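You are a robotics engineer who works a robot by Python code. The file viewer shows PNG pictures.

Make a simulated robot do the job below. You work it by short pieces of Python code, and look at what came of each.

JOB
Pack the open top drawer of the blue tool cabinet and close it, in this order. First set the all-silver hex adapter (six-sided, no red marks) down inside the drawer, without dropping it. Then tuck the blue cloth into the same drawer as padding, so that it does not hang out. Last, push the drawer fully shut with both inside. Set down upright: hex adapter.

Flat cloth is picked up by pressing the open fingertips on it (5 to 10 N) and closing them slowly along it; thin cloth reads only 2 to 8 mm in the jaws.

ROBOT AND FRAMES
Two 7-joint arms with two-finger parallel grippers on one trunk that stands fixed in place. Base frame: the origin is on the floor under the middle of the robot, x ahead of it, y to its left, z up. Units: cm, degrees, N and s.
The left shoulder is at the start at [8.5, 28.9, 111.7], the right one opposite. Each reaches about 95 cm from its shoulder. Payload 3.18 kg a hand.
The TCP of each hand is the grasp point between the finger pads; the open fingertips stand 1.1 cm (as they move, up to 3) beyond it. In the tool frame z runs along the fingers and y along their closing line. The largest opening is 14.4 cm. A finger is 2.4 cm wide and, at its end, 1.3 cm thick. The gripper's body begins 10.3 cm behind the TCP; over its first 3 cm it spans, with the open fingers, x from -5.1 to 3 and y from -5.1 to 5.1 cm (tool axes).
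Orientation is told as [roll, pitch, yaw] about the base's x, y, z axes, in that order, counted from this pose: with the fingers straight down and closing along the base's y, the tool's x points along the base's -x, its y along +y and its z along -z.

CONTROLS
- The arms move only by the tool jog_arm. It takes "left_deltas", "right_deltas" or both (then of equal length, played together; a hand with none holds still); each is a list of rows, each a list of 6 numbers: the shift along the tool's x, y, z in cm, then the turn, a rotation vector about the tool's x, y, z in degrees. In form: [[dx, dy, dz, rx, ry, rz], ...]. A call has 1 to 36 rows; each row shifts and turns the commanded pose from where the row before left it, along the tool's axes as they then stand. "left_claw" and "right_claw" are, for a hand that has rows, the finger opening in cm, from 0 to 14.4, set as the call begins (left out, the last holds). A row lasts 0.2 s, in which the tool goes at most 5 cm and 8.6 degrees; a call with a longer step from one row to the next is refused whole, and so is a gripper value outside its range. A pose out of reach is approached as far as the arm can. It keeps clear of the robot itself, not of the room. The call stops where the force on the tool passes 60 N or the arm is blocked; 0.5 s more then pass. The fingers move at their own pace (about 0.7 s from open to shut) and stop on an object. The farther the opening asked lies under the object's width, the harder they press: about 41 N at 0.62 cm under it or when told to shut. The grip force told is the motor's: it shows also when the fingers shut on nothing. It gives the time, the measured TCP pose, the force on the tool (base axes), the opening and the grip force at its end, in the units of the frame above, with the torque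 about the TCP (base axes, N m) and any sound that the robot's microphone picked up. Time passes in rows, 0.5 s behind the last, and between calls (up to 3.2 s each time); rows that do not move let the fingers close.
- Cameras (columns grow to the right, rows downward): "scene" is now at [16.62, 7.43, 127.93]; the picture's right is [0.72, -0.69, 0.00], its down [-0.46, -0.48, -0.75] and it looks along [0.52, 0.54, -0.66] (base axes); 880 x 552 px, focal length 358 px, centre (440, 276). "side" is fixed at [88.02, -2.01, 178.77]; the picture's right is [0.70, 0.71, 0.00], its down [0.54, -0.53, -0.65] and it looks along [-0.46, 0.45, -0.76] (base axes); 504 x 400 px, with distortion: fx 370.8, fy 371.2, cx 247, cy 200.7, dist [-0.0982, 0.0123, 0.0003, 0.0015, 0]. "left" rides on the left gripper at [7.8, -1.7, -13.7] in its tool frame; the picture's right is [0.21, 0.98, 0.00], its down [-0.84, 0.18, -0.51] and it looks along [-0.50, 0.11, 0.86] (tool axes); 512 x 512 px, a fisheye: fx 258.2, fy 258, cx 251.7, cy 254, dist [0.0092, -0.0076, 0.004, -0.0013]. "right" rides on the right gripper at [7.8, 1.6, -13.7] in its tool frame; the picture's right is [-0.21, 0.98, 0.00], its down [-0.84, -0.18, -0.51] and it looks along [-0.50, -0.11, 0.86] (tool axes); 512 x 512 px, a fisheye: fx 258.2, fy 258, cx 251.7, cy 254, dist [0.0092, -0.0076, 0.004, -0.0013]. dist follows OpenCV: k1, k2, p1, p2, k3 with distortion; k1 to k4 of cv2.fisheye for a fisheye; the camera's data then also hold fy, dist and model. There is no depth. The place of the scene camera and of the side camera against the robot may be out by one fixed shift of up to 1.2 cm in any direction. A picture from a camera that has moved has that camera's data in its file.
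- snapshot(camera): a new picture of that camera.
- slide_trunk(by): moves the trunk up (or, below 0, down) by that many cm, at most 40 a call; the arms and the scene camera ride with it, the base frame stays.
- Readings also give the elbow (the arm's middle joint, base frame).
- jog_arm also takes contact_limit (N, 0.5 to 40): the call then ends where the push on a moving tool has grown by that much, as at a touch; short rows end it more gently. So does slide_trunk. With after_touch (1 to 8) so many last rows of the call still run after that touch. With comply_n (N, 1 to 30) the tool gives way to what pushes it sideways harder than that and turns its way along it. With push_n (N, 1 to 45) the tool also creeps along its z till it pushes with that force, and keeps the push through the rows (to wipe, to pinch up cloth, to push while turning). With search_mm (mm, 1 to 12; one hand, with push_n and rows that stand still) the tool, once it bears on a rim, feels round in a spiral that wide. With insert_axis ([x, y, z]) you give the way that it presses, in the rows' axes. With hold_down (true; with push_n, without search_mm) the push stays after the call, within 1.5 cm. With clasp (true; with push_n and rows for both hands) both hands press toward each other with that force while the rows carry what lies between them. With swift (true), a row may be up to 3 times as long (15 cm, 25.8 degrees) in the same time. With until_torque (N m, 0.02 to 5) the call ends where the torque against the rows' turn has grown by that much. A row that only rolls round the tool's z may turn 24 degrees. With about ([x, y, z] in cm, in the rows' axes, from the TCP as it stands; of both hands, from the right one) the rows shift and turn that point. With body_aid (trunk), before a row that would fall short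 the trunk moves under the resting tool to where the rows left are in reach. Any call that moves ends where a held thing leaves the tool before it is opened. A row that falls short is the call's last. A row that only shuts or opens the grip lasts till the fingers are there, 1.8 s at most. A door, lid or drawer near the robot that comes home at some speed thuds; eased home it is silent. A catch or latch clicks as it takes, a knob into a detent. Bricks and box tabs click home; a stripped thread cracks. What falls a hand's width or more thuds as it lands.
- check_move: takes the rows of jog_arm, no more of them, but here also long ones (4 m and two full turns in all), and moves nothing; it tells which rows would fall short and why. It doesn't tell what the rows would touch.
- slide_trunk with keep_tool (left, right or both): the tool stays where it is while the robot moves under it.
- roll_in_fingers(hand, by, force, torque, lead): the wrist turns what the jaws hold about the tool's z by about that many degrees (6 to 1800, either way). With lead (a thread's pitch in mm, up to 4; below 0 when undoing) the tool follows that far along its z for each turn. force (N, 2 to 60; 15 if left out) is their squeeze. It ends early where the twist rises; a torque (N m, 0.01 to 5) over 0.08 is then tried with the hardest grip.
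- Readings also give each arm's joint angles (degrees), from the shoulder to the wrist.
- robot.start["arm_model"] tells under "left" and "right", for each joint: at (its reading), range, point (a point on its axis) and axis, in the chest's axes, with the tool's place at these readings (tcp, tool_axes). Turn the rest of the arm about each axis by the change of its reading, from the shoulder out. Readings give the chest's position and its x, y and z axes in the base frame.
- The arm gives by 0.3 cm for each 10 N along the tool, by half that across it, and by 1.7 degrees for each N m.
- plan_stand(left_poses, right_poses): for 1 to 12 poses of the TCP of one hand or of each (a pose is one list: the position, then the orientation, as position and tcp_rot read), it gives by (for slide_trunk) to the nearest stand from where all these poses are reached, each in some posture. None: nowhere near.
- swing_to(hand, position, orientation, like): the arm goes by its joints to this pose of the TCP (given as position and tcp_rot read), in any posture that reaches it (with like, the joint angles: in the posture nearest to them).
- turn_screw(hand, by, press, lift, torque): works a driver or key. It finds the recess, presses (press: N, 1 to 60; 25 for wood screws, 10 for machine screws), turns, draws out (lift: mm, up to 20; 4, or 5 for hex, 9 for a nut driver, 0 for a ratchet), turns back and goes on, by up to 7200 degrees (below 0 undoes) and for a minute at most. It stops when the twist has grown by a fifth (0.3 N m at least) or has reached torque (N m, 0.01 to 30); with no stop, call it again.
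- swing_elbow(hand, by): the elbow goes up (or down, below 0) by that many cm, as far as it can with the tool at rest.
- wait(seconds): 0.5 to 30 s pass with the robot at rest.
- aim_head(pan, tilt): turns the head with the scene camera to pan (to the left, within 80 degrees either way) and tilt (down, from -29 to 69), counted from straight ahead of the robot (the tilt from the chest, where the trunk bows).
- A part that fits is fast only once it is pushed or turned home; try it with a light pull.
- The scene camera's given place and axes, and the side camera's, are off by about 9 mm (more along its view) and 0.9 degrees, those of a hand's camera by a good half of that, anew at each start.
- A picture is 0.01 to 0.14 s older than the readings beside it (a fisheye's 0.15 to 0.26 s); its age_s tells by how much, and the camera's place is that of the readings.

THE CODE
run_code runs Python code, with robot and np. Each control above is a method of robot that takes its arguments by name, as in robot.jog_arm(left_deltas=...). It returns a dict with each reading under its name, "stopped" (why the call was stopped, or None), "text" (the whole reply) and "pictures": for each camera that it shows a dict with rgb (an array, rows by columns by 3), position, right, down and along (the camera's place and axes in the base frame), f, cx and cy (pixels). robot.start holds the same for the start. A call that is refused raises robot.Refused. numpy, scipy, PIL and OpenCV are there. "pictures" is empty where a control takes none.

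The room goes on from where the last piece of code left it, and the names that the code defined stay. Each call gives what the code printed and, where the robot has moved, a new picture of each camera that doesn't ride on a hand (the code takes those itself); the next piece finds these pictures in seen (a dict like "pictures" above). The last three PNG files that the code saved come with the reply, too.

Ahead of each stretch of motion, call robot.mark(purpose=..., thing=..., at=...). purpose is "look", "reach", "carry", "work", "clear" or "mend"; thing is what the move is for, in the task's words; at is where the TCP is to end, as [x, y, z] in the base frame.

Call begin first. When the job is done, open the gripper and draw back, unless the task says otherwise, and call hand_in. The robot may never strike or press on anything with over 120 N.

Request:
begin()

```text
The code runs in /workdir/runs/start0.
time_s: 0.0
left_position: [45.28, 52.91, 130.29]
left_tcp_rot: [0.0, 0.0, 0.1]
left_force: [0.7, 0.6, 0.0]
left_moment: [0.0, -0.03, 0.02]
left_finger_gap: 14.42
left_finger_force: 0.1
left_joint angles: [4.1, 146.7, 10.0, 66.9, -90.0, 140.1, 121.0]
left_elbow: [14.51, 48.26, 141.92]
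right_position: [34.12, 4.46, 129.99]
right_tcp_rot: [0.0, 0.1, 0.0]
right_force: [-0.4, 0.4, 0.3]
right_moment: [0.0, -0.03, -0.01]
right_finger_gap: 14.36
right_finger_force: 0.0
right_joint angles: [155.4, 0.7, -84.1, 71.7, -90.2, 140.0, -150.2]
right_elbow: [28.85, -26.27, 142.13]
trunk travel left (down, up): [-20.0, 16.9]
chest position: [6.61, -0.07, 112.02]
chest axes: [[0.9856, 0.0004, -0.1691], [-0.0004, 1.0, 0.0], [0.1691, 0.0001, 0.9856]]
head pan, tilt: [46.4, 41.6]
at 0 s; pictures: scene, side
```

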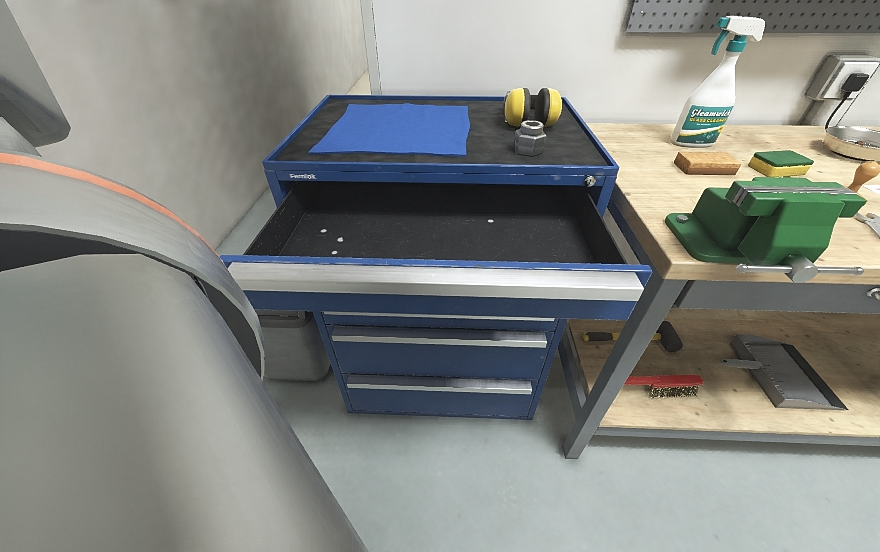

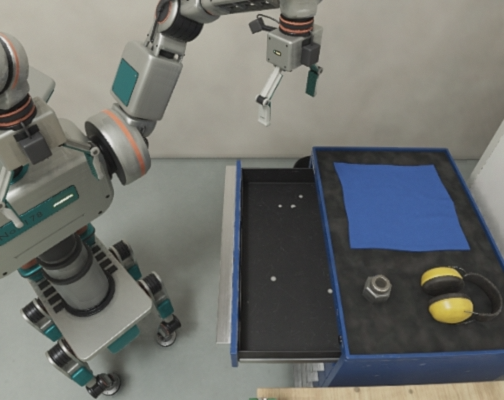

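```python
from PIL import Image
import cv2
print(robot.start.keys())
for k,v in robot.start['pictures'].items():
    print(k,{a:b for a,b in v.items() if a!='rgb'})
print(robot.start['arm_model'])
P0=dict(robot.start['pictures'])
for c in ['left','right']:
    r=robot.snapshot(camera=c); P0[c]=r['pictures'][c]
    print(c,{a:b for a,b in P0[c].items() if a!='rgb'})
def crop(p,x0,y0,x1,y1,s,name):
    im=Image.fromarray(p['rgb']).crop((x0,y0,x1,y1)).resize(((x1-x0)*s,(y1-y0)*s),Image.BICUBIC); im.save(name)
crop(P0['scene'],200,60,680,340,3,'a.png')
crop(P0['side'],200,130,504,400,4,'b.png')
Image.fromarray(np.hstack([P0['left']['rgb'],P0['right']['rgb']])).save('c.png')
```

```text
dict_keys(['stopped', 'text', 'time_s', 'left_position', 'left_tcp_rot', 'left_force', 'left_moment', 'left_finger_gap', 'left_finger_force', 'left_joint angles', 'left_elbow', 'right_position', 'right_tcp_rot', 'right_force', 'right_moment', 'right_finger_gap', 'right_finger_force', 'right_joint angles', 'right_elbow', 'trunk travel left (down, up)', 'chest position', 'chest axes', 'head pan, tilt', 'pictures', 'arm_model'])
scene {'position': array([ 16.62,   7.43, 127.93]), 'right': array([ 0.7249, -0.6888,  0.    ]), 'down': array([-0.4571, -0.4811, -0.7481]), 'along': array([ 0.5153,  0.5423, -0.6636]), 'f': 358.5, 'cx': 440.0, 'cy': 276.0, 'age_s': 0.036}
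right {'position': array([ 26.17,   5.98, 143.8 ]), 'right': array([2.069e-01, 9.783e-01, 7.000e-04]), 'down': array([ 0.8436, -0.1788,  0.5063]), 'along': array([ 0.4955, -0.1041, -0.8623]), 'f': 258.2, 'cx': 251.7, 'cy': 254.0, 'fy': 258.0, 'dist': array([ 0.0092, -0.0076,  0.004 , -0.0013]), 'model': 'fisheye', 'age_s': 0.22}
left {'position': array([ 37.48,  51.31, 143.96]), 'right': array([-0.2078,  0.9782,  0.0012]), 'down': array([0.8431, 0.1786, 0.5072]), 'along': array([ 0.4959,  0.1064, -0.8619]), 'f': 258.2, 'cx': 251.7, 'cy': 254.0, 'fy': 258.0, 'dist': array([ 0.0092, -0.0076,  0.004 , -0.0013]), 'model': 'fisheye', 'age_s': 0.205}
side {'position': array([ 88.02,  -2.01, 178.77]), 'right': array([0.7019, 0.7123, 0.    ]), 'down': array([ 0.5426, -0.5347, -0.6479]), 'along': array([-0.4615,  0.4547, -0.7617]), 'f': 370.8, 'cx': 247.0, 'cy': 200.7, 'fy': 371.2, 'dist': array([-0.0982,  0.0123,  0.0003,  0.0015,  0.    ]), 'model': 'radial', 'age_s': 0.066}
{'left': {'at': [4.12, 146.67, 10.04, 66.88, -90.02, 140.12, 121.02], 'range': [[-66.0, 170.0], [-23.0, 147.0], [-147.0, 147.0], [2.0, 144.0], [-164.0, 164.0], [-164.0, 164.0], [-172.0, 172.0]], 'point': [[2.0, 21.56, 0.0], [2.0, 28.86, 0.0], [1.35, 34.86, 9.1], [2.87, 48.4, 30.85], [10.89, 51.04, 38.21], [30.85, 52.91, 49.18], [31.78, 52.91, 43.76]], 'axis': [[0.0, -1.0, 0.0], [0.9974, 0.0, 0.0718], [0.06, -0.5494, -0.8334], [0.2126, 0.8228, -0.5271], [-0.8734, -0.0818, -0.48], [-0.8163, 0.4459, 0.3672], [-0.1693, 0.0001, 0.9856]], 'slides': [False, False, False, False, False, False, False], 'tcp': [35.09, 52.91, 24.44], 'tool_axes': [[-0.9856, -0.0005, -0.1693], [-0.0005, 1.0, -0.0002], [0.1693, -0.0001, -0.9856]]}, 'right': {'at': [155.36, 0.74, -84.05, 71.71, -90.2, 140.03, -150.2], 'range': [[-66.0, 170.0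], [-23.0, 147.0], [-147.0, 147.0], [2.0, 144.0], [-164.0, 164.0], [-164.0, 164.0], [-172.0, 172.0]], 'point': [[2.0, -21.56, 0.0], [2.0, -28.86, 0.0], [6.55, -29.0, 9.92], [16.9, -26.22, 33.25], [18.72, -17.12, 39.53], [19.79, 4.36, 47.23], [20.71, 4.36, 41.81]], 'axis': [[0.0, -1.0, 0.0], [0.9089, 0.0, -0.417], [0.4169, -0.0129, 0.9088], [-0.9046, -0.1036, 0.4135], [0.0465, 0.9402, 0.3373], [-0.3409, 0.7515, -0.5649], [0.1672, 0.0004, -0.9859]], 'slides': [False, False, False, False, False, False, False], 'tcp': [23.99, 4.37, 22.49], 'tool_axes': [[-0.9859, -0.0004, -0.1672], [-0.0004, 1.0, 0.0003], [0.1672, 0.0004, -0.9859]]}}
left {'position': array([ 37.48,  51.31, 143.96]), 'right': array([-0.2078,  0.9782,  0.0012]), 'down': array([0.8431, 0.1786, 0.5072]), 'along': array([ 0.4959,  0.1064, -0.8619]), 'f': 258.2, 'cx': 251.7, 'cy': 254.0, 'fy': 258.0, 'dist': array([ 0.0092, -0.0076,  0.004 , -0.0013]), 'model': 'fisheye', 'age_s': 0.205}
right {'position': array([ 26.17,   5.98, 143.8 ]), 'right': array([2.069e-01, 9.783e-01, 7.000e-04]), 'down': array([ 0.8436, -0.1788,  0.5063]), 'along': array([ 0.4955, -0.1041, -0.8623]), 'f': 258.2, 'cx': 251.7, 'cy': 254.0, 'fy': 258.0, 'dist': array([ 0.0092, -0.0076,  0.004 , -0.0013]), 'model': 'fisheye', 'age_s': 0.22}
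at 0 s; pictures: a.png, b.png, c.png
```

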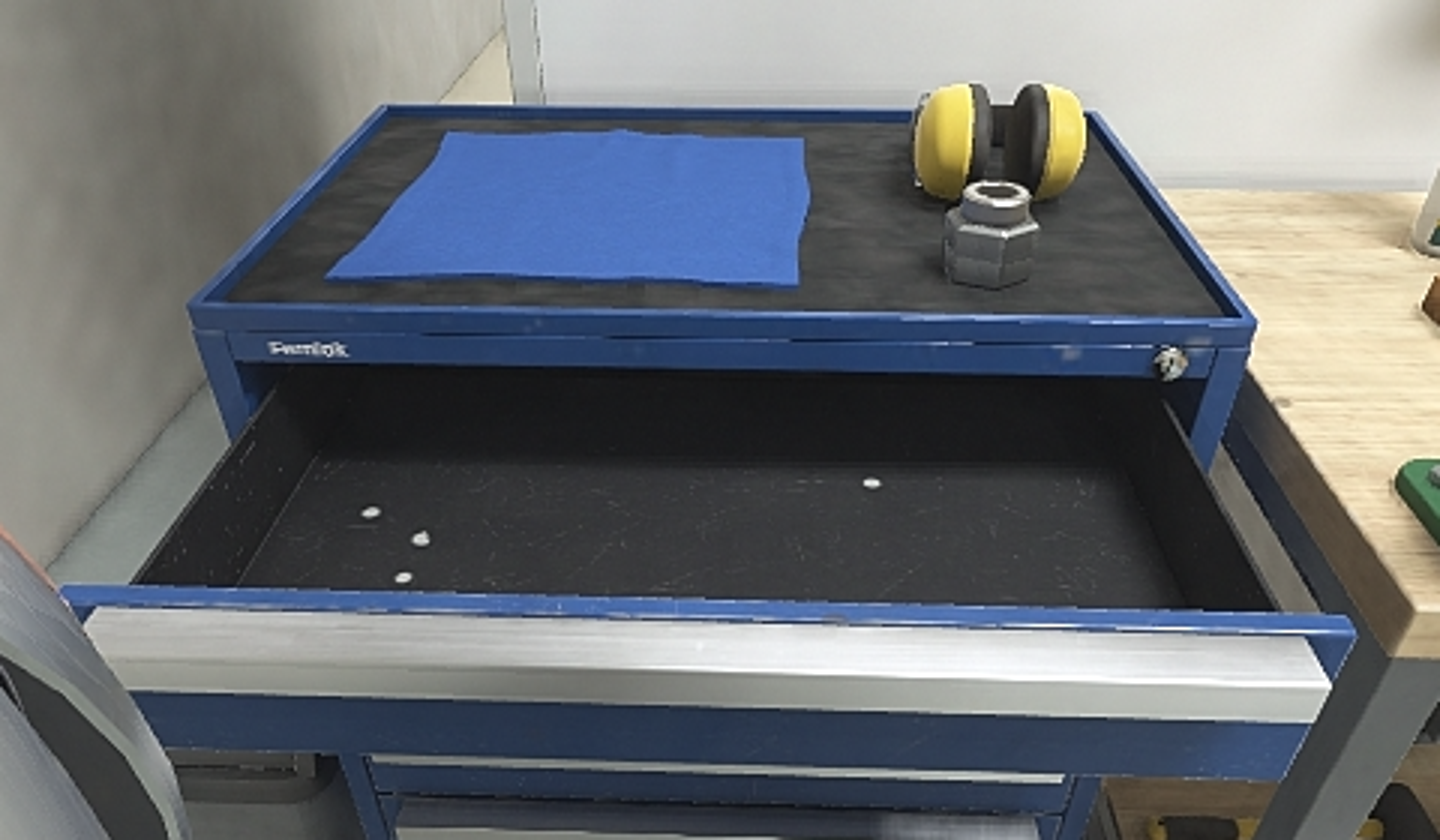

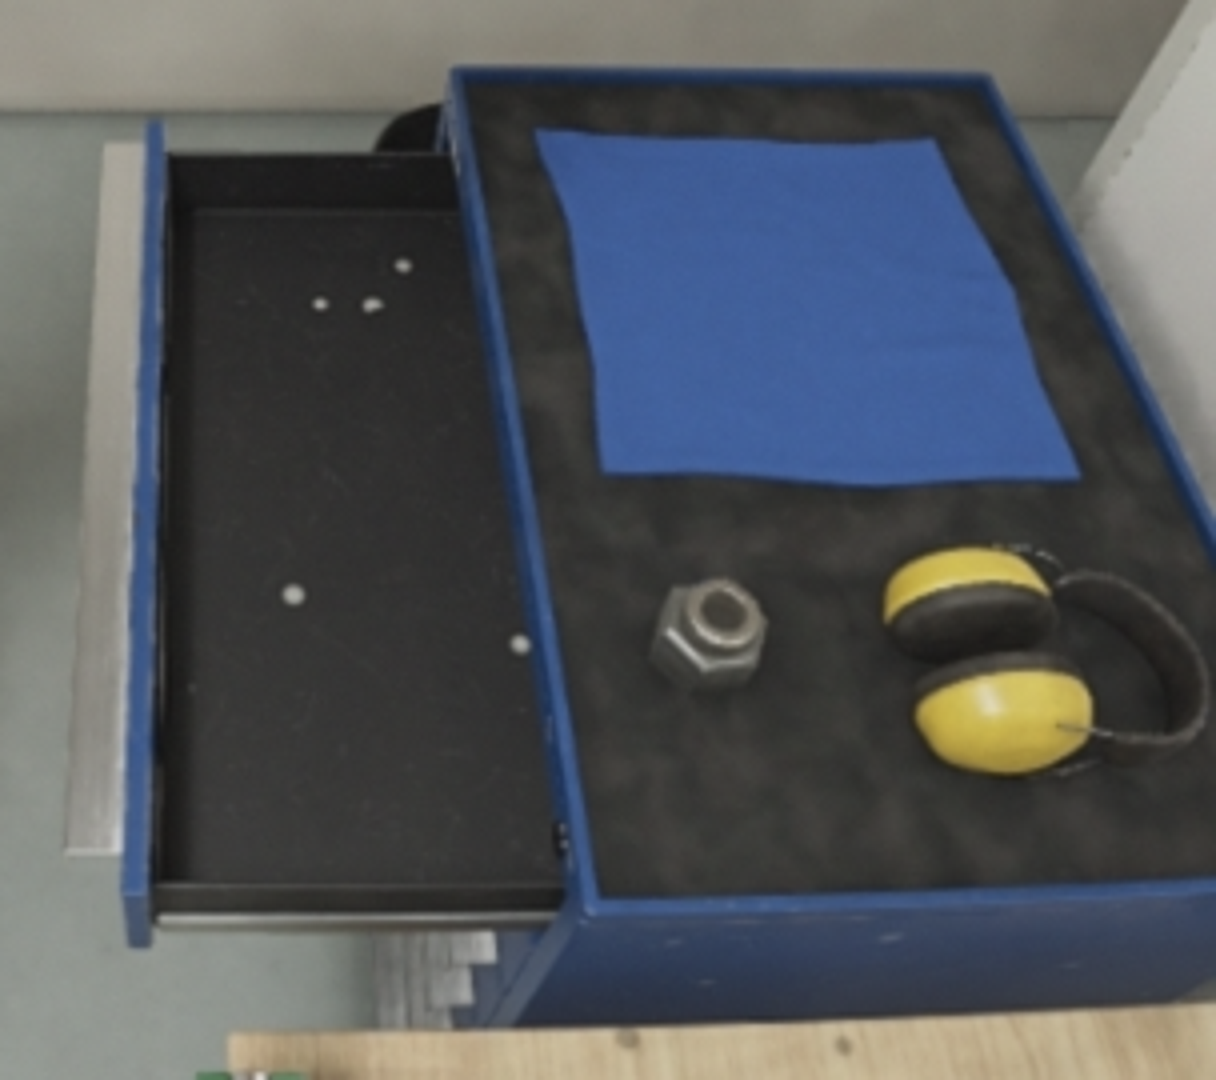

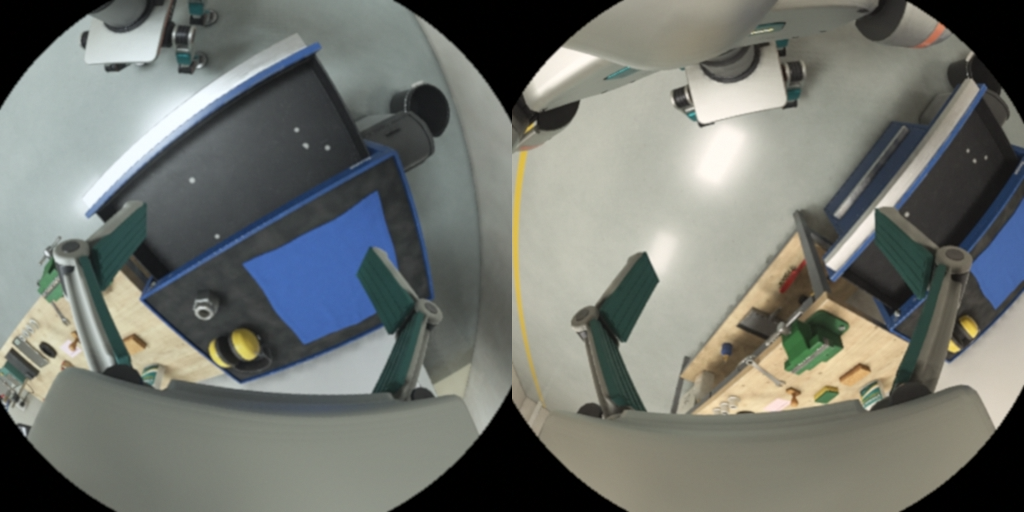

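```python
from scipy.spatial.transform import Rotation as Rot
def ray(p,u,v):
    fx=p['f']; fy=p.get('fy',fx); m=p.get('model')
    K=np.array([[fx,0,p['cx']],[0,fy,p['cy']],[0,0,1.]])
    pt=np.array([[[u,v]]],float)
    if m=='fisheye':
        xd=(u-p['cx'])/fx; yd=(v-p['cy'])/fy; td=np.hypot(xd,yd); k=p['dist']; t=td
        for _ in range(20): t=td/(1+k[0]*t**2+k[1]*t**4+k[2]*t**6+k[3]*t**8)
        s=np.sin(t)/max(td,1e-9); d=np.array([xd*s,yd*s,np.cos(t)])
    elif m=='radial':
        x,y=cv2.undistortPoints(pt,K,np.array(p['dist']))[0,0]; d=np.array([x,y,1])
    else: d=np.array([(u-p['cx'])/fx,(v-p['cy'])/fy,1])
    d=d[0]*p['right']+d[1]*p['down']+d[2]*p['along']
    return np.array(p['position'],float),d/np.linalg.norm(d)
def proj(p,X):
    X=np.asarray(X,float)-p['position']; x,y,z=X@p['right'],X@p['down'],X@p['along']
    fx=p['f']; fy=p.get('fy',fx); m=p.get('model')
    if m=='fisheye':
        r=np.hypot(x,y); t=np.arctan2(r,z); k=p['dist']; td=t*(1+k[0]*t**2+k[1]*t**4+k[2]*t**6+k[3]*t**8)
        a,b=x/r*td,y/r*td
    elif m=='radial':
        a,b=x/z,y/z; r2=a*a+b*b; k=p['dist']; s=1+k[0]*r2+k[1]*r2*r2
        a,b=a*s+2*k[2]*a*b+k[3]*(r2+2*a*a), b*s+k[2]*(r2+2*b*b)+2*k[3]*a*b
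    else: a,b=x/z,y/z
    return np.array([fx*a+p['cx'],fy*b+p['cy']])
def tri(obs):
    A=np.zeros((3,3));b=np.zeros(3);R=[]
    for p,u,v in obs:
        o,d=ray(p,u,v);M=np.eye(3)-np.outer(d,d);A+=M;b+=M@o;R.append((o,M))
    X=np.linalg.solve(A,b)
    return X.round(2),[round(float(np.linalg.norm(M@(X-o))),2) for o,M in R]
def onz(p,u,v,z):
    o,d=ray(p,u,v); return (o+d*(z-o[2])/d[2]).round(2)
crop(P0['left'],70,20,450,400,3,'a.png')
crop(P0['scene'],495,80,575,170,10,'b.png')
crop(P0['right'],300,60,512,380,4,'c.png')
```

```text
at 0 s; pictures: a.png, b.png, c.png
```

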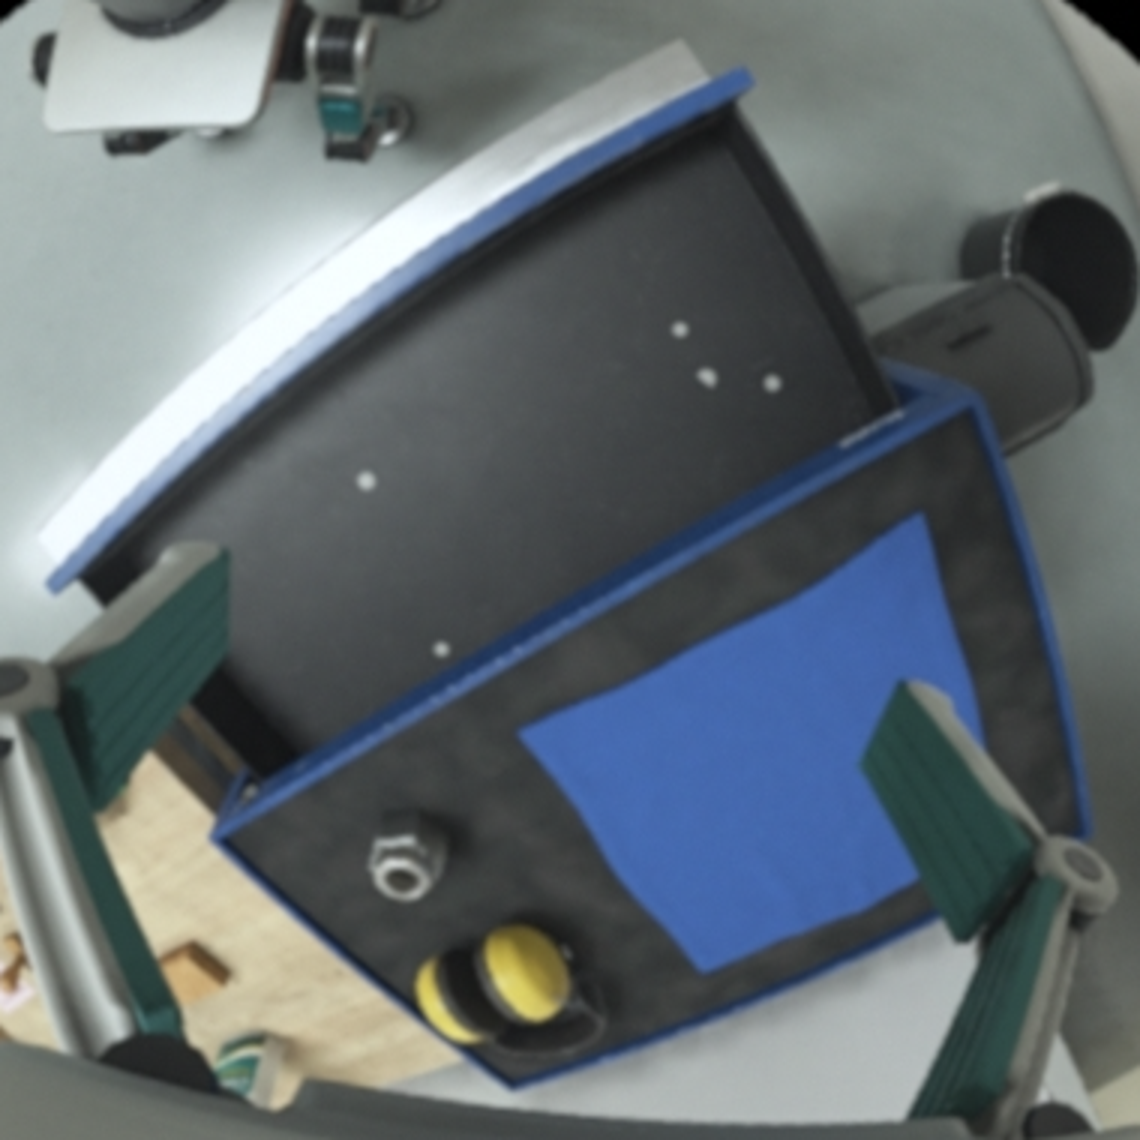

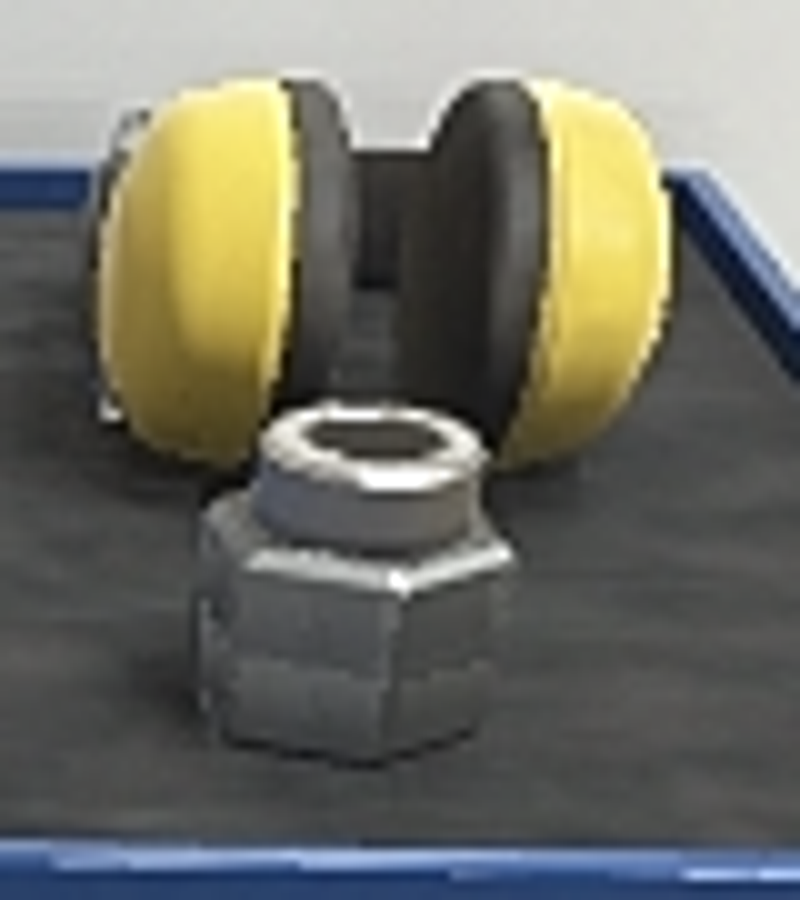

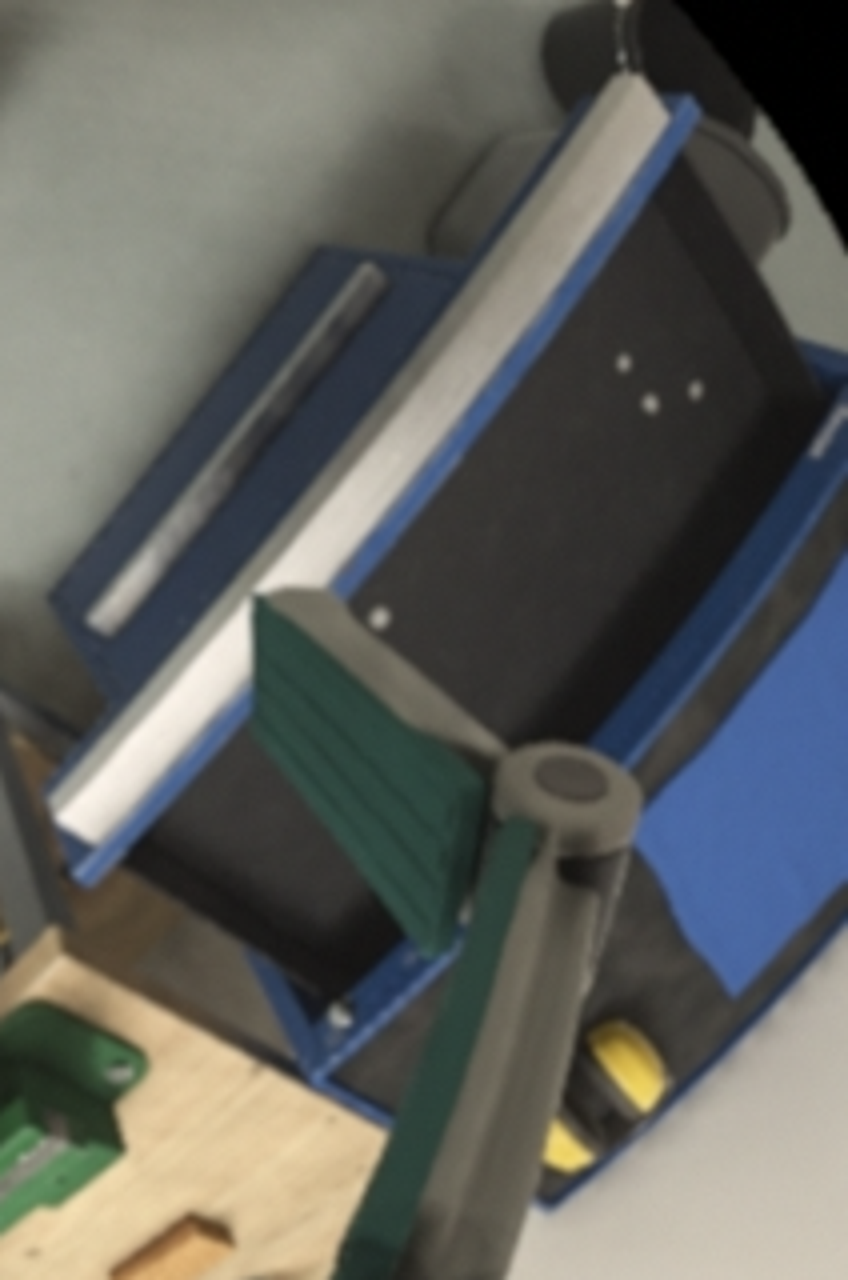

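```python
C={'scene':(200,60,3),'side':(200,130,4),'left':(70,20,3),'right':(300,60,4)}
pts={
'clFL':dict(scene=(326,278),side=(537,130),left=(922,513)),
'clFR':dict(scene=(798,285),side=(603,472),left=(520,733)),
'clBR':dict(scene=(804,139),side=(1080,477),left=(705,972),right=(735,997)),
'clBL':dict(scene=(446,132),side=(935,140)),
'tFL':dict(scene=(190,304),side=(452,69),left=(975,397)),
'tFR':dict(scene=(1256,321),side=(588,910),left=(214,838),right=(312,1080)),
'tBR':dict(scene=(1095,111),left=(513,1088),right=(547,1210)),
'tBL':dict(scene=(385,105),side=(990,75),left=(1090,835)),
'd1':dict(scene=(371,512),side=(403,265),left=(772,383),right=(696,390)),
'd2':dict(scene=(420,539),side=(372,304),left=(707,377),right=(651,403)),
'd3':dict(scene=(403,577),side=(320,303),left=(680,329),right=(624,363)),
'd4':dict(scene=(871,483),side=(520,644),left=(441,649)),
'd5':dict(side=(293,594),left=(366,481),right=(379,617)),
'fL':dict(scene=(62,590),side=(155,121),left=(746,75),right=(692,100)),
'fR':dict(scene=(1352,625),side=(135,895),left=(52,588),right=(82,880)),
'hL':dict(side=(105,143),left=(682,40),right=(630,73)),
'hR':dict(scene=(1330,682),side=(66,850),left=(38,540),right=(55,815)),
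'ad':dict(scene=(997,192),side=(722,610),left=(402,878)),
}
OBS={n:{c:(C[c][0]+u/C[c][2],C[c][1]+v/C[c][2]) for c,(u,v) in d.items()} for n,d in pts.items()}
for n,d in OBS.items(): print(n,tri([(P0[c],*uv) for c,uv in d.items()]))
from scipy.optimize import least_squares
def adj(p,x):
    q=dict(p); R=Rot.from_rotvec(np.radians(x[3:6])).as_matrix()
    q['position']=np.array(p['position'])+x[:3]
    for k in ['right','down','along']: q[k]=R@p[k]
    return q
cams=['scene','side','left','right']; names=list(OBS)
X0=np.array([tri([(P0[c],*uv) for c,uv in OBS[n].items()])[0] for n in names])
def res(x):
    cs={c:adj(P0[c],x[6*i:6*i+6]) for i,c in enumerate(cams)}; X=x[24:].reshape(-1,3); r=[]
    for j,n in enumerate(names):
        for c,uv in OBS[n].items(): r+=list((proj(cs[c],X[j])-uv)/0.6)
    for i,c in enumerate(cams):
        s=(0.8,0.55) if i<2 else (0.3,0.3)
        r+=list(x[6*i:6*i+3]/s[0])+list(x[6*i+3:6*i+6]/s[1])
    return np.array(r)
s=least_squares(res,np.r_[np.zeros(24),X0.ravel()],loss='soft_l1')
print(s.x[:24].reshape(4,6).round(2),s.cost)
CAL={c:s.x[6*i:6*i+6] for i,c in enumerate(cams)}
PA={c:adj(P0[c],CAL[c]) for c in cams}
W={n:s.x[24:].reshape(-1,3)[j] for j,n in enumerate(names)}
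for n in W: print(n,W[n].round(2))
```

```text
clFL (array([45.97, 78.31, 97.4 ]), [0.88, 0.85, 1.29])
clFR (array([68.81, 55.44, 96.93]), [1.13, 0.62, 1.25])
clBR (array([92.7 , 77.84, 96.99]), [1.23, 0.25, 1.71, 0.45])
clBL (array([70.19, 99.49, 98.13]), [0.26, 0.26])
tFL (array([37.07, 78.57, 98.27]), [0.68, 0.98, 1.09])
tFR (array([85.34, 31.21, 97.13]), [1.21, 0.31, 1.61, 0.38])
tBR (array([117.87,  63.47,  97.1 ]), [1.45, 1.99, 0.59])
tBL (array([ 69.42, 111.2 ,  97.74]), [1.25, 0.58, 1.59])
d1 (array([41.48, 69.39, 84.53]), [0.85, 0.85, 1.35, 0.33])
d2 (array([42.38, 64.38, 84.37]), [0.84, 0.86, 1.27, 0.3])
d3 (array([39.3 , 61.39, 84.42]), [0.85, 0.87, 1.29, 0.37])
d4 (array([70.08, 48.36, 83.86]), [1.07, 0.59, 1.28])
d5 (array([56.07, 40.12, 82.85]), [0.23, 0.82, 0.72])
fL (array([21.25, 59.81, 94.1 ]), [0.88, 0.95, 0.95, 0.45])
fR (array([66.14, 15.26, 92.9 ]), [1.08, 0.39, 1.43, 0.25])
hL (array([19.2 , 55.97, 91.9 ]), [0.33, 0.79, 0.55])
hR (array([61.54, 14.16, 92.73]), [1.08, 0.27, 0.98, 0.43])
ad (array([ 80.64,  48.7 , 101.93]), [1.2, 0.38, 1.32])
[[-0.28 -0.71 -1.54  0.3   0.01  0.75]
 [-0.04 -0.11 -0.    0.17  0.31 -0.13]
 [ 0.05 -0.05  0.16 -0.17 -0.7  -0.34]
 [-0.01  0.16 -0.04 -0.08  0.36  0.24]] 19.613246910415377
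clFL [45.78 79.07 96.39]
clFR [68.72 55.59 96.47]
clBR [92.58 78.22 96.53]
clBL [ 69.67 101.67  96.64]
tFL [36.72 79.59 97.07]
tFR [85.04 31.26 96.85]
tBR [117.51  63.66  96.91]
tBL [ 69.47 112.36  96.98]
d1 [41.15 69.89 83.61]
d2 [42.05 64.77 83.53]
d3 [38.95 61.74 83.59]
d4 [69.92 48.42 83.46]
d5 [55.88 39.99 83.55]
fL [20.77 60.25 93.12]
fR [65.84 15.27 92.64]
hL [19.17 55.98 92.07]
hR [61.16 14.19 92.56]
ad [ 80.53  48.78 101.59]
at 0 s; pictures: none, as the robot has not moved
```

```python
s2=np.sqrt(.5)
def ab(X): X=np.asarray(X,float); return np.array([(X[0]-X[1])*s2,(X[0]+X[1])*s2,X[2]]).round(2)
def xy(a,b,z): return np.array([(a+b)*s2,(b-a)*s2,z])
for n in W: print(n,ab(W[n]))
sc=PA['scene']
for uv in [(380,765),(222,742),(490,715)]:
    print('bot',onz(sc,495+uv[0]/10,80+uv[1]/10,96.2))
for uv in [(398,595),(513,562),(240,575),(200,522)]:
    print('top',onz(sc,495+uv[0]/10,80+uv[1]/10,99.8))
for uv in [(262,445),(490,450),(375,402),(375,490)]:
    print('ring',onz(sc,495+uv[0]/10,80+uv[1]/10,101.6))
crop(P0['side'],350,262,405,317,16,'a.png')
crop(P0['left'],185,285,230,330,18,'b.png')
sd=PA['side']
for uv in [(195,210),(455,212),(180,885),(555,885)]: print('floor',ab(onz(sd,200+uv[0]/4,130+uv[1]/4,83.55)))
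for uv in [(168,155),(450,153),(155,885),(560,885)]: print('wall top',ab(onz(sd,200+uv[0]/4,130+uv[1]/4,91.5)))
for uv in [(135,582),(275,385),(1275,610),(1165,400)]: print('wall top',ab(onz(sc,200+uv[0]/3,60+uv[1]/3,91.5)))
for uv in [(238,585),(320,452),(1185,605),(1125,465)]: print('floor',ab(onz(sc,200+uv[0]/3,60+uv[1]/3,83.55)))
def onb(p,u,v,b):
    o,d=ray(p,u,v); n=np.array([s2,s2,0]); return ab(o+d*(b-o@n)/(d@n))
print('lintel',onb(sc,200+700/3,60+369/3,82.2),onb(sc,200+700/3,60+340/3,82.2))
print('front',[onb(sc,200+700/3,60+v/3,56.6) for v in (612,622,765)],[onb(sc,200+700/3,60+v/3,53.2) for v in (665,705)])
for pos in [[80.5,48.8,99],[69,78.6,97.5],[62,72,97.5],list(xy(20,70,86.5))]:
  for pit in [0,-15,-25]:
    try: print(pos,pit,robot.plan_stand(left_poses=[pos+[0,pit,20 if pos[1]<60 else 45]])['text'])
    except Exception as e: print(e)
```

```text
clFL [-23.55  88.28  96.39]
clFR [ 9.29 87.9  96.47]
clBR [ 10.15 120.77  96.53]
clBL [-22.63 121.15  96.64]
tFL [-30.31  82.24  97.07]
tFR [38.03 82.24 96.85]
tBR [ 38.08 128.11  96.91]
tBL [-30.33 128.57  96.98]
d1 [-20.32  78.52  83.61]
d2 [-16.06  75.53  83.53]
d3 [-16.11  71.19  83.59]
d4 [15.2  83.68 83.46]
d5 [11.23 67.79 83.55]
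fL [-27.92  57.29  93.12]
fR [35.76 57.35 92.64]
hL [-26.03  53.14  92.07]
hR [33.21 53.28 92.56]
ad [ 22.44  91.44 101.59]
bot [78.61 46.13 96.2 ]
bot [77.19 49.07 96.2 ]
bot [82.38 46.09 96.2 ]
top [78.15 46.1  99.8 ]
top [81.28 45.57 99.8 ]
top [76.74 48.89 99.8 ]
top [78.49 51.28 99.8 ]
ring [ 78.6  50.1 101.6]
ring [ 81.67  46.8  101.6 ]
ring [ 82.35  50.1  101.6 ]
ring [ 78.14  47.01 101.6 ]
floor [-26.74  60.7   83.55]
floor [-26.6   83.72  83.55]
floor [32.19 59.85 83.55]
floor [32.28 83.76 83.55]
wall top [-25.54  58.42  91.5 ]
wall top [-25.9   82.16  91.5 ]
wall top [34.83 58.46 91.5 ]
wall top [34.9  82.12 91.5 ]
wall top [-26.01  60.13  91.5 ]
wall top [-26.23  81.99  91.5 ]
wall top [33.33 59.81 91.5 ]
wall top [33.68 81.79 91.5 ]
floor [-26.66  70.02  83.55]
floor [-26.57  86.47  83.55]
floor [33.88 70.03 83.55]
floor [34.14 86.59 83.55]
lintel [ 2.81 82.2  93.03] [ 2.84 82.2  95.09]
front [array([ 4.16, 56.6 , 93.19]), array([ 4.15, 56.6 , 92.56]), array([ 3.98, 56.6 , 82.23])] [array([ 4.33, 53.2 , 92.81]), array([ 4.29, 53.2 , 90.21])]
[80.5, 48.8, 99] 0 by: None
[80.5, 48.8, 99] -15 by: -10.0
[80.5, 48.8, 99] -25 by: -10.0
[69, 78.6, 97.5] 0 by: None
[69, 78.6, 97.5] -15 by: None
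[69, 78.6, 97.5] -25 by: -10.0
[62, 72, 97.5] 0 by: None
[62, 72, 97.5] -15 by: -10.0
[62, 72, 97.5] -25 by: -10.0
[np.float64(63.63961030678928), np.float64(35.35533905932738), np.float64(86.5)] 0 by: 0.0
[np.float64(63.63961030678928), np.float64(35.35533905932738), np.float64(86.5)] -15 by: 0.0
[np.float64(63.63961030678928), np.float64(35.35533905932738), np.float64(86.5)] -25 by: 0.0
at 0 s; pictures: scene, side, a.png, b.png
```

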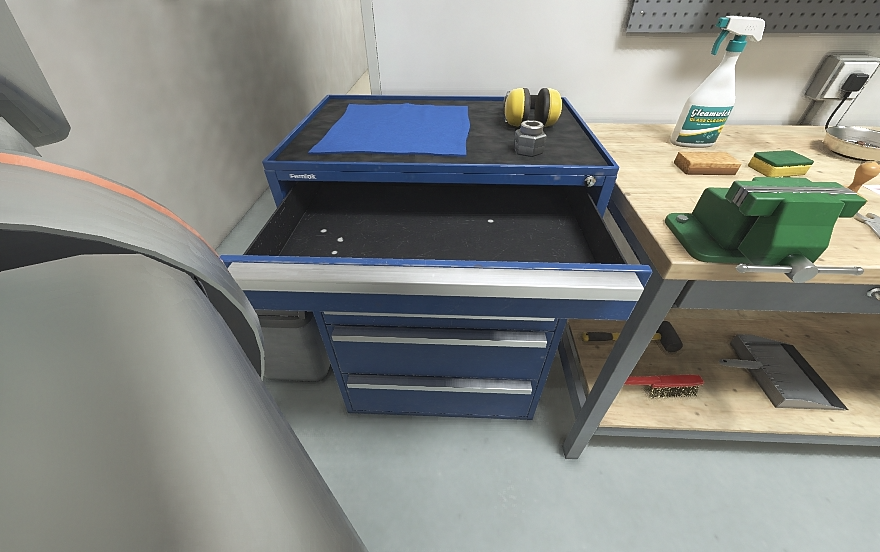

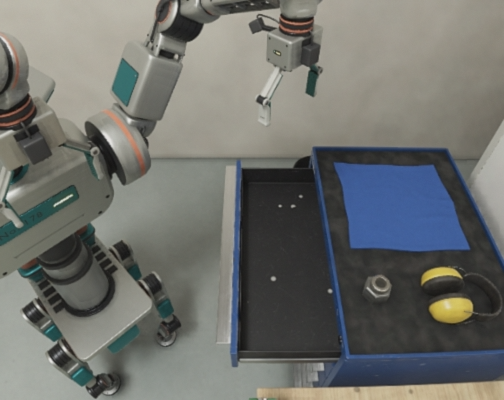

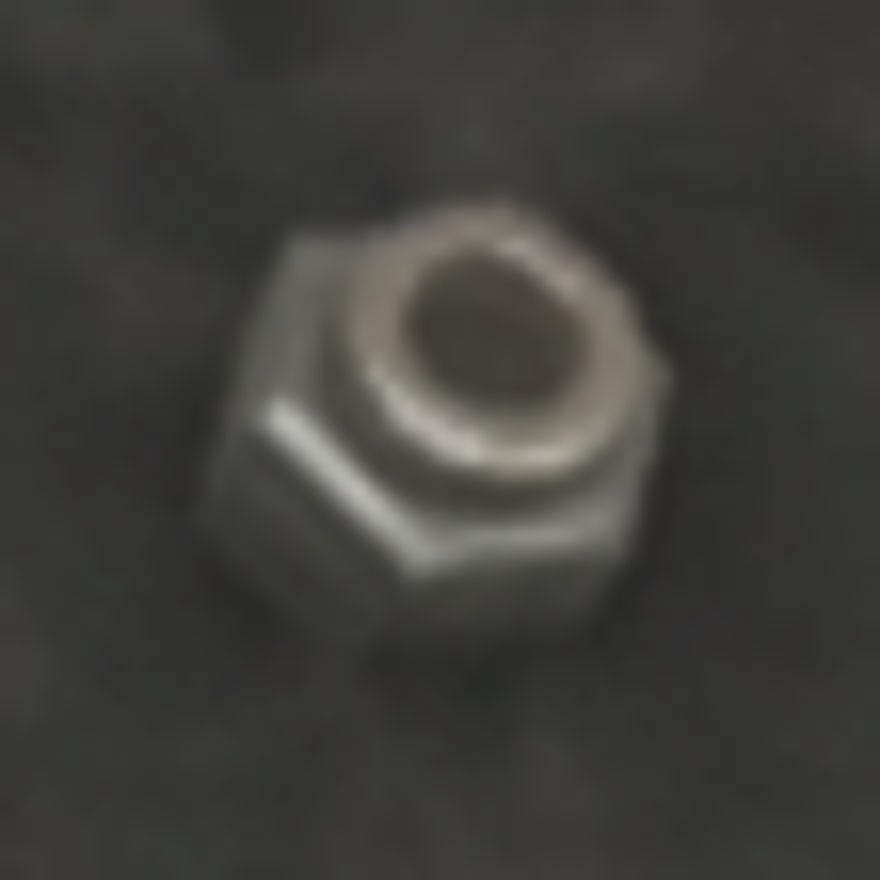

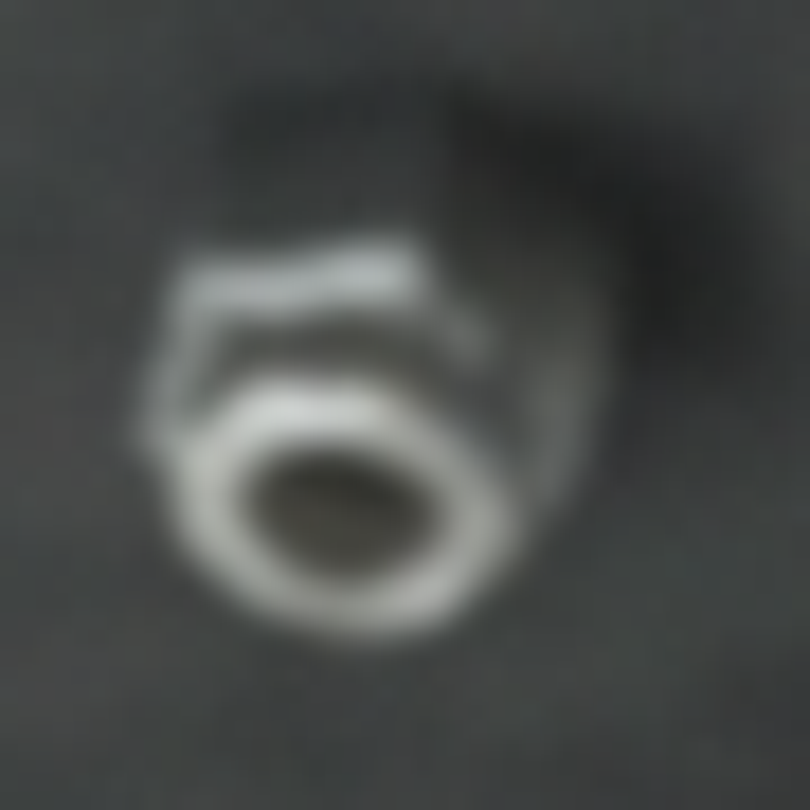

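```python
V=np.array([onz(sd,350+u/16,262+v/16,99.7) for u,v in [(290,240),(255,420),(420,580),(620,545),(672,375)]])
print(V)
def fithex(V,ks):
    f=lambda x:np.concatenate([x[:2]+x[2]*np.array([np.cos(np.radians(x[3]+60*k)),np.sin(np.radians(x[3]+60*k))])-v[:2] for k,v in zip(ks,V)])
    s=least_squares(f,[80,48,3.5,np.degrees(np.arctan2(V[0][1]-48.7,V[0][0]-80.4))]);return s.x.round(2),s.cost
print(fithex(V,range(5)))
print(fithex(np.array([[78.49,51.28],[76.74,48.89],[78.15,46.1],[81.28,45.57]]),range(4)))
R0=np.diag([-1.,1,-1])
def RM(rpy): return Rot.from_euler('xyz',rpy,degrees=True).as_matrix()@R0
def rpy(R): return Rot.from_matrix(R@R0.T).as_euler('xyz',degrees=True).round(2)
for name,pos,yaws in [('ad',[80.4,48.7,98.5],[-10,20,50]),('c105',list(xy(-6.7,104.5,97.5)),[35,45]),('c100',list(xy(-6.7,100,97.5)),[35,45]),('c95',list(xy(-6.7,95,97.5)),[35,45]),('c95r',list(xy(3,95,97.5)),[35,45])]:
  for yw in yaws:
    print(name,yw,[(pit,robot.plan_stand(left_poses=[[float(x) for x in pos]+[0,pit,yw]])['text']) for pit in [-5,-10,-15,-20,-25,-30,-40]])
```

```text
[[77.39 49.32 99.7 ]
 [78.72 46.41 99.7 ]
 [81.93 45.94 99.7 ]
 [83.76 48.49 99.7 ]
 [82.83 51.45 99.7 ]]
(array([ 80.69,  48.92,   3.23, 171.88]), np.float64(0.02755425314645297))
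(array([ 79.89,  48.53,   3.13, 115.01]), np.float64(0.03136914576045276))
ad -10 [(-5, 'by: None'), (-10, 'by: None'), (-15, 'by: -10.0'), (-20, 'by: -10.0'), (-25, 'by: -10.0'), (-30, 'by: -10.0'), (-40, 'by: -10.0')]
ad 20 [(-5, 'by: None'), (-10, 'by: None'), (-15, 'by: -10.0'), (-20, 'by: -10.0'), (-25, 'by: -10.0'), (-30, 'by: -10.0'), (-40, 'by: -10.0')]
ad 50 [(-5, 'by: None'), (-10, 'by: None'), (-15, 'by: -20.0'), (-20, 'by: -20.0'), (-25, 'by: -20.0'), (-30, 'by: -20.0'), (-40, 'by: -20.0')]
c105 35 [(-5, 'by: None'), (-10, 'by: None'), (-15, 'by: None'), (-20, 'by: None'), (-25, 'by: -10.0'), (-30, 'by: -10.0'), (-40, 'by: -10.0')]
c105 45 [(-5, 'by: None'), (-10, 'by: None'), (-15, 'by: None'), (-20, 'by: None'), (-25, 'by: -10.0'), (-30, 'by: -10.0'), (-40, 'by: -10.0')]
c100 35 [(-5, 'by: None'), (-10, 'by: None'), (-15, 'by: -10.0'), (-20, 'by: -10.0'), (-25, 'by: -10.0'), (-30, 'by: -10.0'), (-40, 'by: -10.0')]
c100 45 [(-5, 'by: None'), (-10, 'by: None'), (-15, 'by: -10.0'), (-20, 'by: -10.0'), (-25, 'by: -10.0'), (-30, 'by: -10.0'), (-40, 'by: -10.0')]
c95 35 [(-5, 'by: -10.0'), (-10, 'by: -10.0'), (-15, 'by: -10.0'), (-20, 'by: -10.0'), (-25, 'by: -10.0'), (-30, 'by: -10.0'), (-40, 'by: 0.0')]
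c95 45 [(-5, 'by: -10.0'), (-10, 'by: -10.0'), (-15, 'by: -10.0'), (-20, 'by: -10.0'), (-25, 'by: -10.0'), (-30, 'by: -10.0'), (-40, 'by: 0.0')]
c95r 35 [(-5, 'by: -10.0'), (-10, 'by: -10.0'), (-15, 'by: -10.0'), (-20, 'by: -10.0'), (-25, 'by: -10.0'), (-30, 'by: -10.0'), (-40, 'by: 0.0')]
c95r 45 [(-5, 'by: -10.0'), (-10, 'by: -10.0'), (-15, 'by: -10.0'), (-20, 'by: -10.0'), (-25, 'by: -10.0'), (-30, 'by: -10.0'), (-40, 'by: 0.0')]
at 0 s; pictures: scene, side
```

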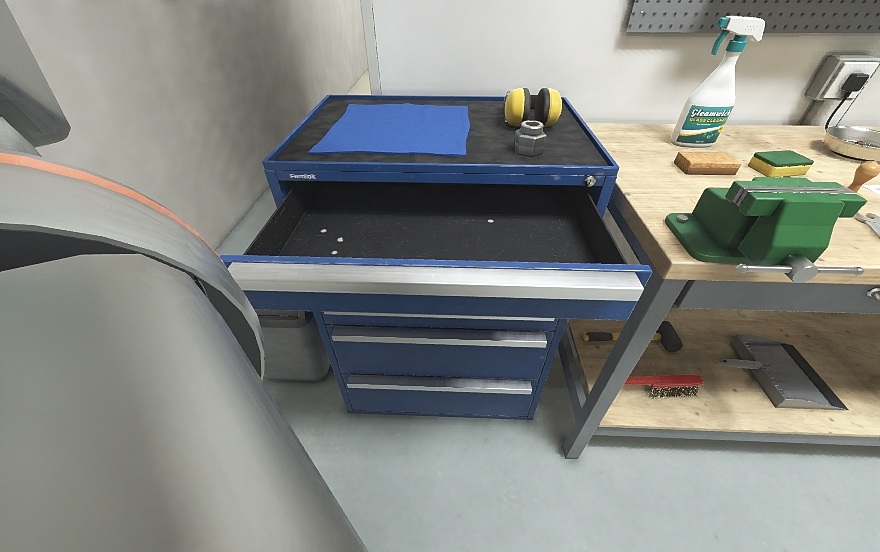

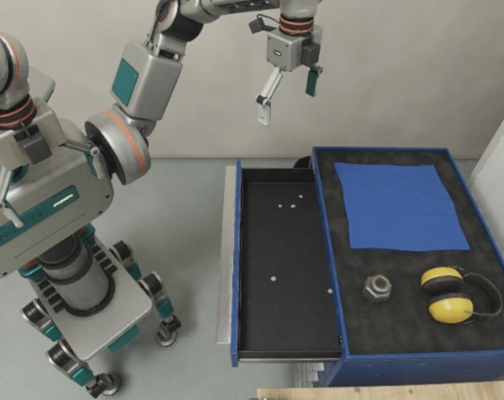

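```python
robot.mark(purpose="reach",thing="hex adapter",at=[80.4,48.7,98.3])
r=robot.slide_trunk(by=-10); print(r['text'])
```

```text
time_s: 1.7
left_position: [45.16, 52.87, 122.6]
left_tcp_rot: [0.2, -0.1, 0.0]
left_force: [0.1, 0.0, -0.3]
left_moment: [0.03, 0.02, -0.04]
left_finger_gap: 14.42
left_finger_force: 0.1
left_joint angles: [27.0, 144.9, 7.4, 74.8, -92.3, 142.0, 121.6]
left_elbow: [14.65, 49.41, 133.82]
right_position: [36.01, 4.45, 121.19]
right_tcp_rot: [0.1, 3.5, 0.0]
right_force: [0.3, 0.1, 0.6]
right_moment: [0.0, 0.0, 0.03]
right_finger_gap: 14.38
right_finger_force: 0.0
right_joint angles: [165.6, 1.1, -78.2, 75.7, -90.5, 140.8, -143.8]
right_elbow: [35.14, -26.39, 132.87]
right hand out of reach, approached as far as the arm can: row 1 (row 1: the arm would meet the robot's body; short by 2.3 cm and 0.0 degrees)
trunk travel left (down, up): [-12.3, 24.6]
chest position: [11.42, 0.05, 104.62]
chest axes: [[0.9155, 0.0001, -0.4023], [-0.0001, 1.0, -0.0001], [0.4023, 0.0001, 0.9155]]
head pan, tilt: [46.4, 41.6]
the right hand was carried 2.0 cm aside
at 2 s; pictures: scene, side
```

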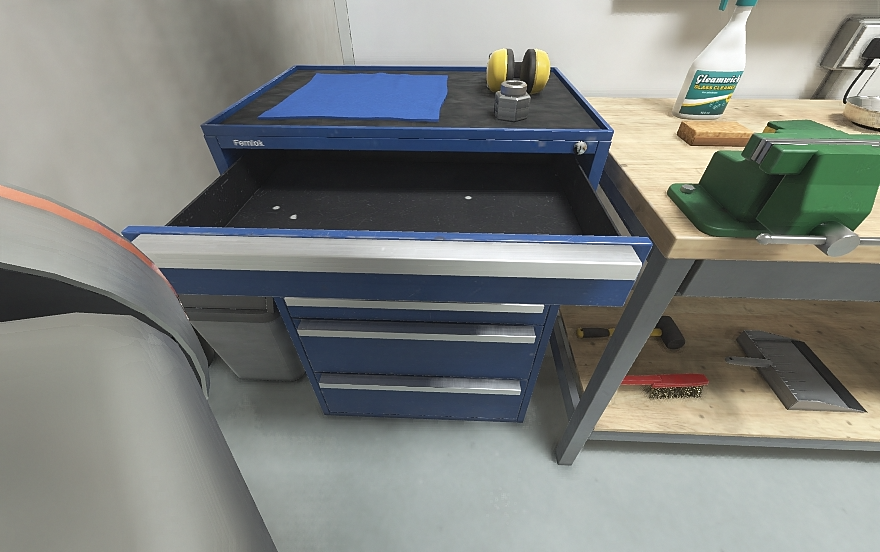

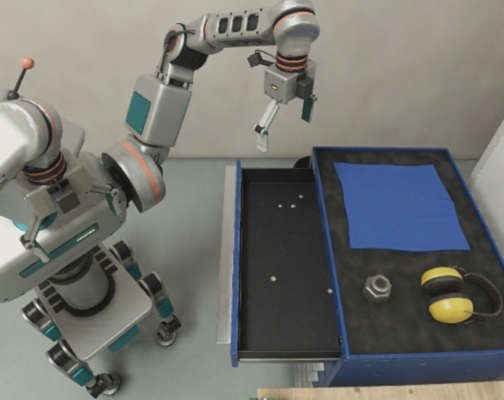

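```python
from scipy.spatial.transform import Slerp
ST=r
def cur(h='left',s=None):
    s=s or ST; return np.array(s[h+'_position'],float),RM(s[h+'_tcp_rot'])
def rows_from(poses,start):
    p,R=start; out=[]
    for q,Q in poses:
        out.append([float(x) for x in np.r_[R.T@(q-p),np.degrees(Rot.from_matrix(R.T@Q).as_rotvec())]]); p,R=q,Q
    return out
def seg(A,B,step=4.0,astep=7.0,n=None):
    (p,R),(q,Q)=A,B
    ang=np.degrees(Rot.from_matrix(R.T@Q).magnitude())
    n=n or max(1,int(np.ceil(max(np.linalg.norm(q-p)/step,ang/astep))))
    sl=Slerp([0,1],Rot.from_matrix([R,Q]))
    return [(p+(q-p)*t,sl(t).as_matrix()) for t in np.arange(1,n+1)/n]
def flow(way,step=4.0,astep=7.0,sm=2,ease=True):
    # rounded path through waypoints, eased at both ends
    D=[way[0]]
    for A,B in zip(way[:-1],way[1:]): D+=seg(A,B,step/10,astep/10)
    Pp=np.array([d[0] for d in D]); R1=way[0][1]
    Rv=np.array([Rot.from_matrix(R1.T@d[1]).as_rotvec() for d in D]); Z=np.c_[Pp,Rv]
    k=int(sm*5)
    if k and len(Z)>k+1:
        Zp=np.r_[2*Z[0]-Z[k:0:-1],Z,2*Z[-1]-Z[-2:-k-2:-1]]
        Z=np.array([Zp[i:i+2*k+1].mean(0) for i in range(len(Z))])
    N=len(Z)-1; n=max(1,int(np.ceil(N/10)))
    w=np.ones(n)
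    if ease and n>=2: w=np.r_[0.5,np.ones(n-1),0.6,0.3]
    t=np.cumsum(w)/w.sum()*N
    out=[]
    for x in t:
        z=np.array([np.interp(x,np.arange(N+1),Z[:,j]) for j in range(6)])
        out.append((z[:3],R1@Rot.from_rotvec(z[3:]).as_matrix()))
    return out
def pose(p,o): return np.array(p,float),RM(o)
def chk(poses,h='left'):
    print(robot.check_move(**{h+'_deltas':rows_from(poses,cur(h))})['text'])
def go(poses,h='left',claw=None,show=True,**kw):
    global ST
    a={h+'_deltas':rows_from(poses,cur(h))}
    if claw is not None: a[h+'_claw']=claw
    ST=robot.jog_arm(**a,**kw)
    if show: print('\n'.join(l for l in ST['text'].split('\n') if not l.startswith(('right_' if h=='left' else 'left_','chest axes','head pan'))))
    return ST
AM=robot.start['arm_model']
def fk(h,s):
    m=AM[h]; q=np.array(s[h+'_joint angles'])-m['at']; T=np.eye(4); P=[]
    for i in range(7):
        pt=np.array(m['point'][i]); P.append((T@np.r_[pt,1])[:3])
        Rj=Rot.from_rotvec(np.radians(q[i])*np.array(m['axis'][i])).as_matrix()
        J=np.eye(4);J[:3,:3]=Rj;J[:3,3]=pt-Rj@pt;T=T@J
    P.append((T@np.r_[m['tcp'],1])[:3])
    return np.array(s['chest position'])+np.array(P)@np.array(s['chest axes'])
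print(fk('left',ST).round(1))
oa=[0,-22,-7]
G=pose([79.9,48.75,99.8],oa)
PRE=(G[0]-G[1][:,2]*10,G[1])
path=flow([cur(),PRE]); print(len(path),PRE[0])
chk(path)
chk([PRE,G,pose([79.9,48.75,104],oa),pose(xy(22,71,104),[0,-22,20]),pose(xy(22,71,87),[0,-22,20])])
chk([PRE,pose(xy(-6.7,100,108),[0,-20,45]),pose(xy(-6.7,100,97.5),[0,-20,45])])
S1=seen['scene']
```

```text
[[ 13.2  21.6 103.8]
 [ 13.2  28.9 103.8]
 [ 12.7  35.2 112.7]
 [ 14.6  49.5 133.9]
 [ 23.8  51.9 140. ]
 [ 45.2  53.  147.7]
 [ 45.2  53.  142.2]
 [ 45.2  53.  122.6]]
11 [ 76.18185667  49.2065306  109.07183855]
every row is in reach
left hand would fall short: row 4, 5 (row 4: joint 5, 7 at its end (1 is at the shoulder); short by 4.2 cm and 6.0 degrees; another posture of the arm reaches the last pose; with body_aid the robot looks for a place from which the rows are in reach)
every row is in reach
at 2 s; pictures: scene, side
```

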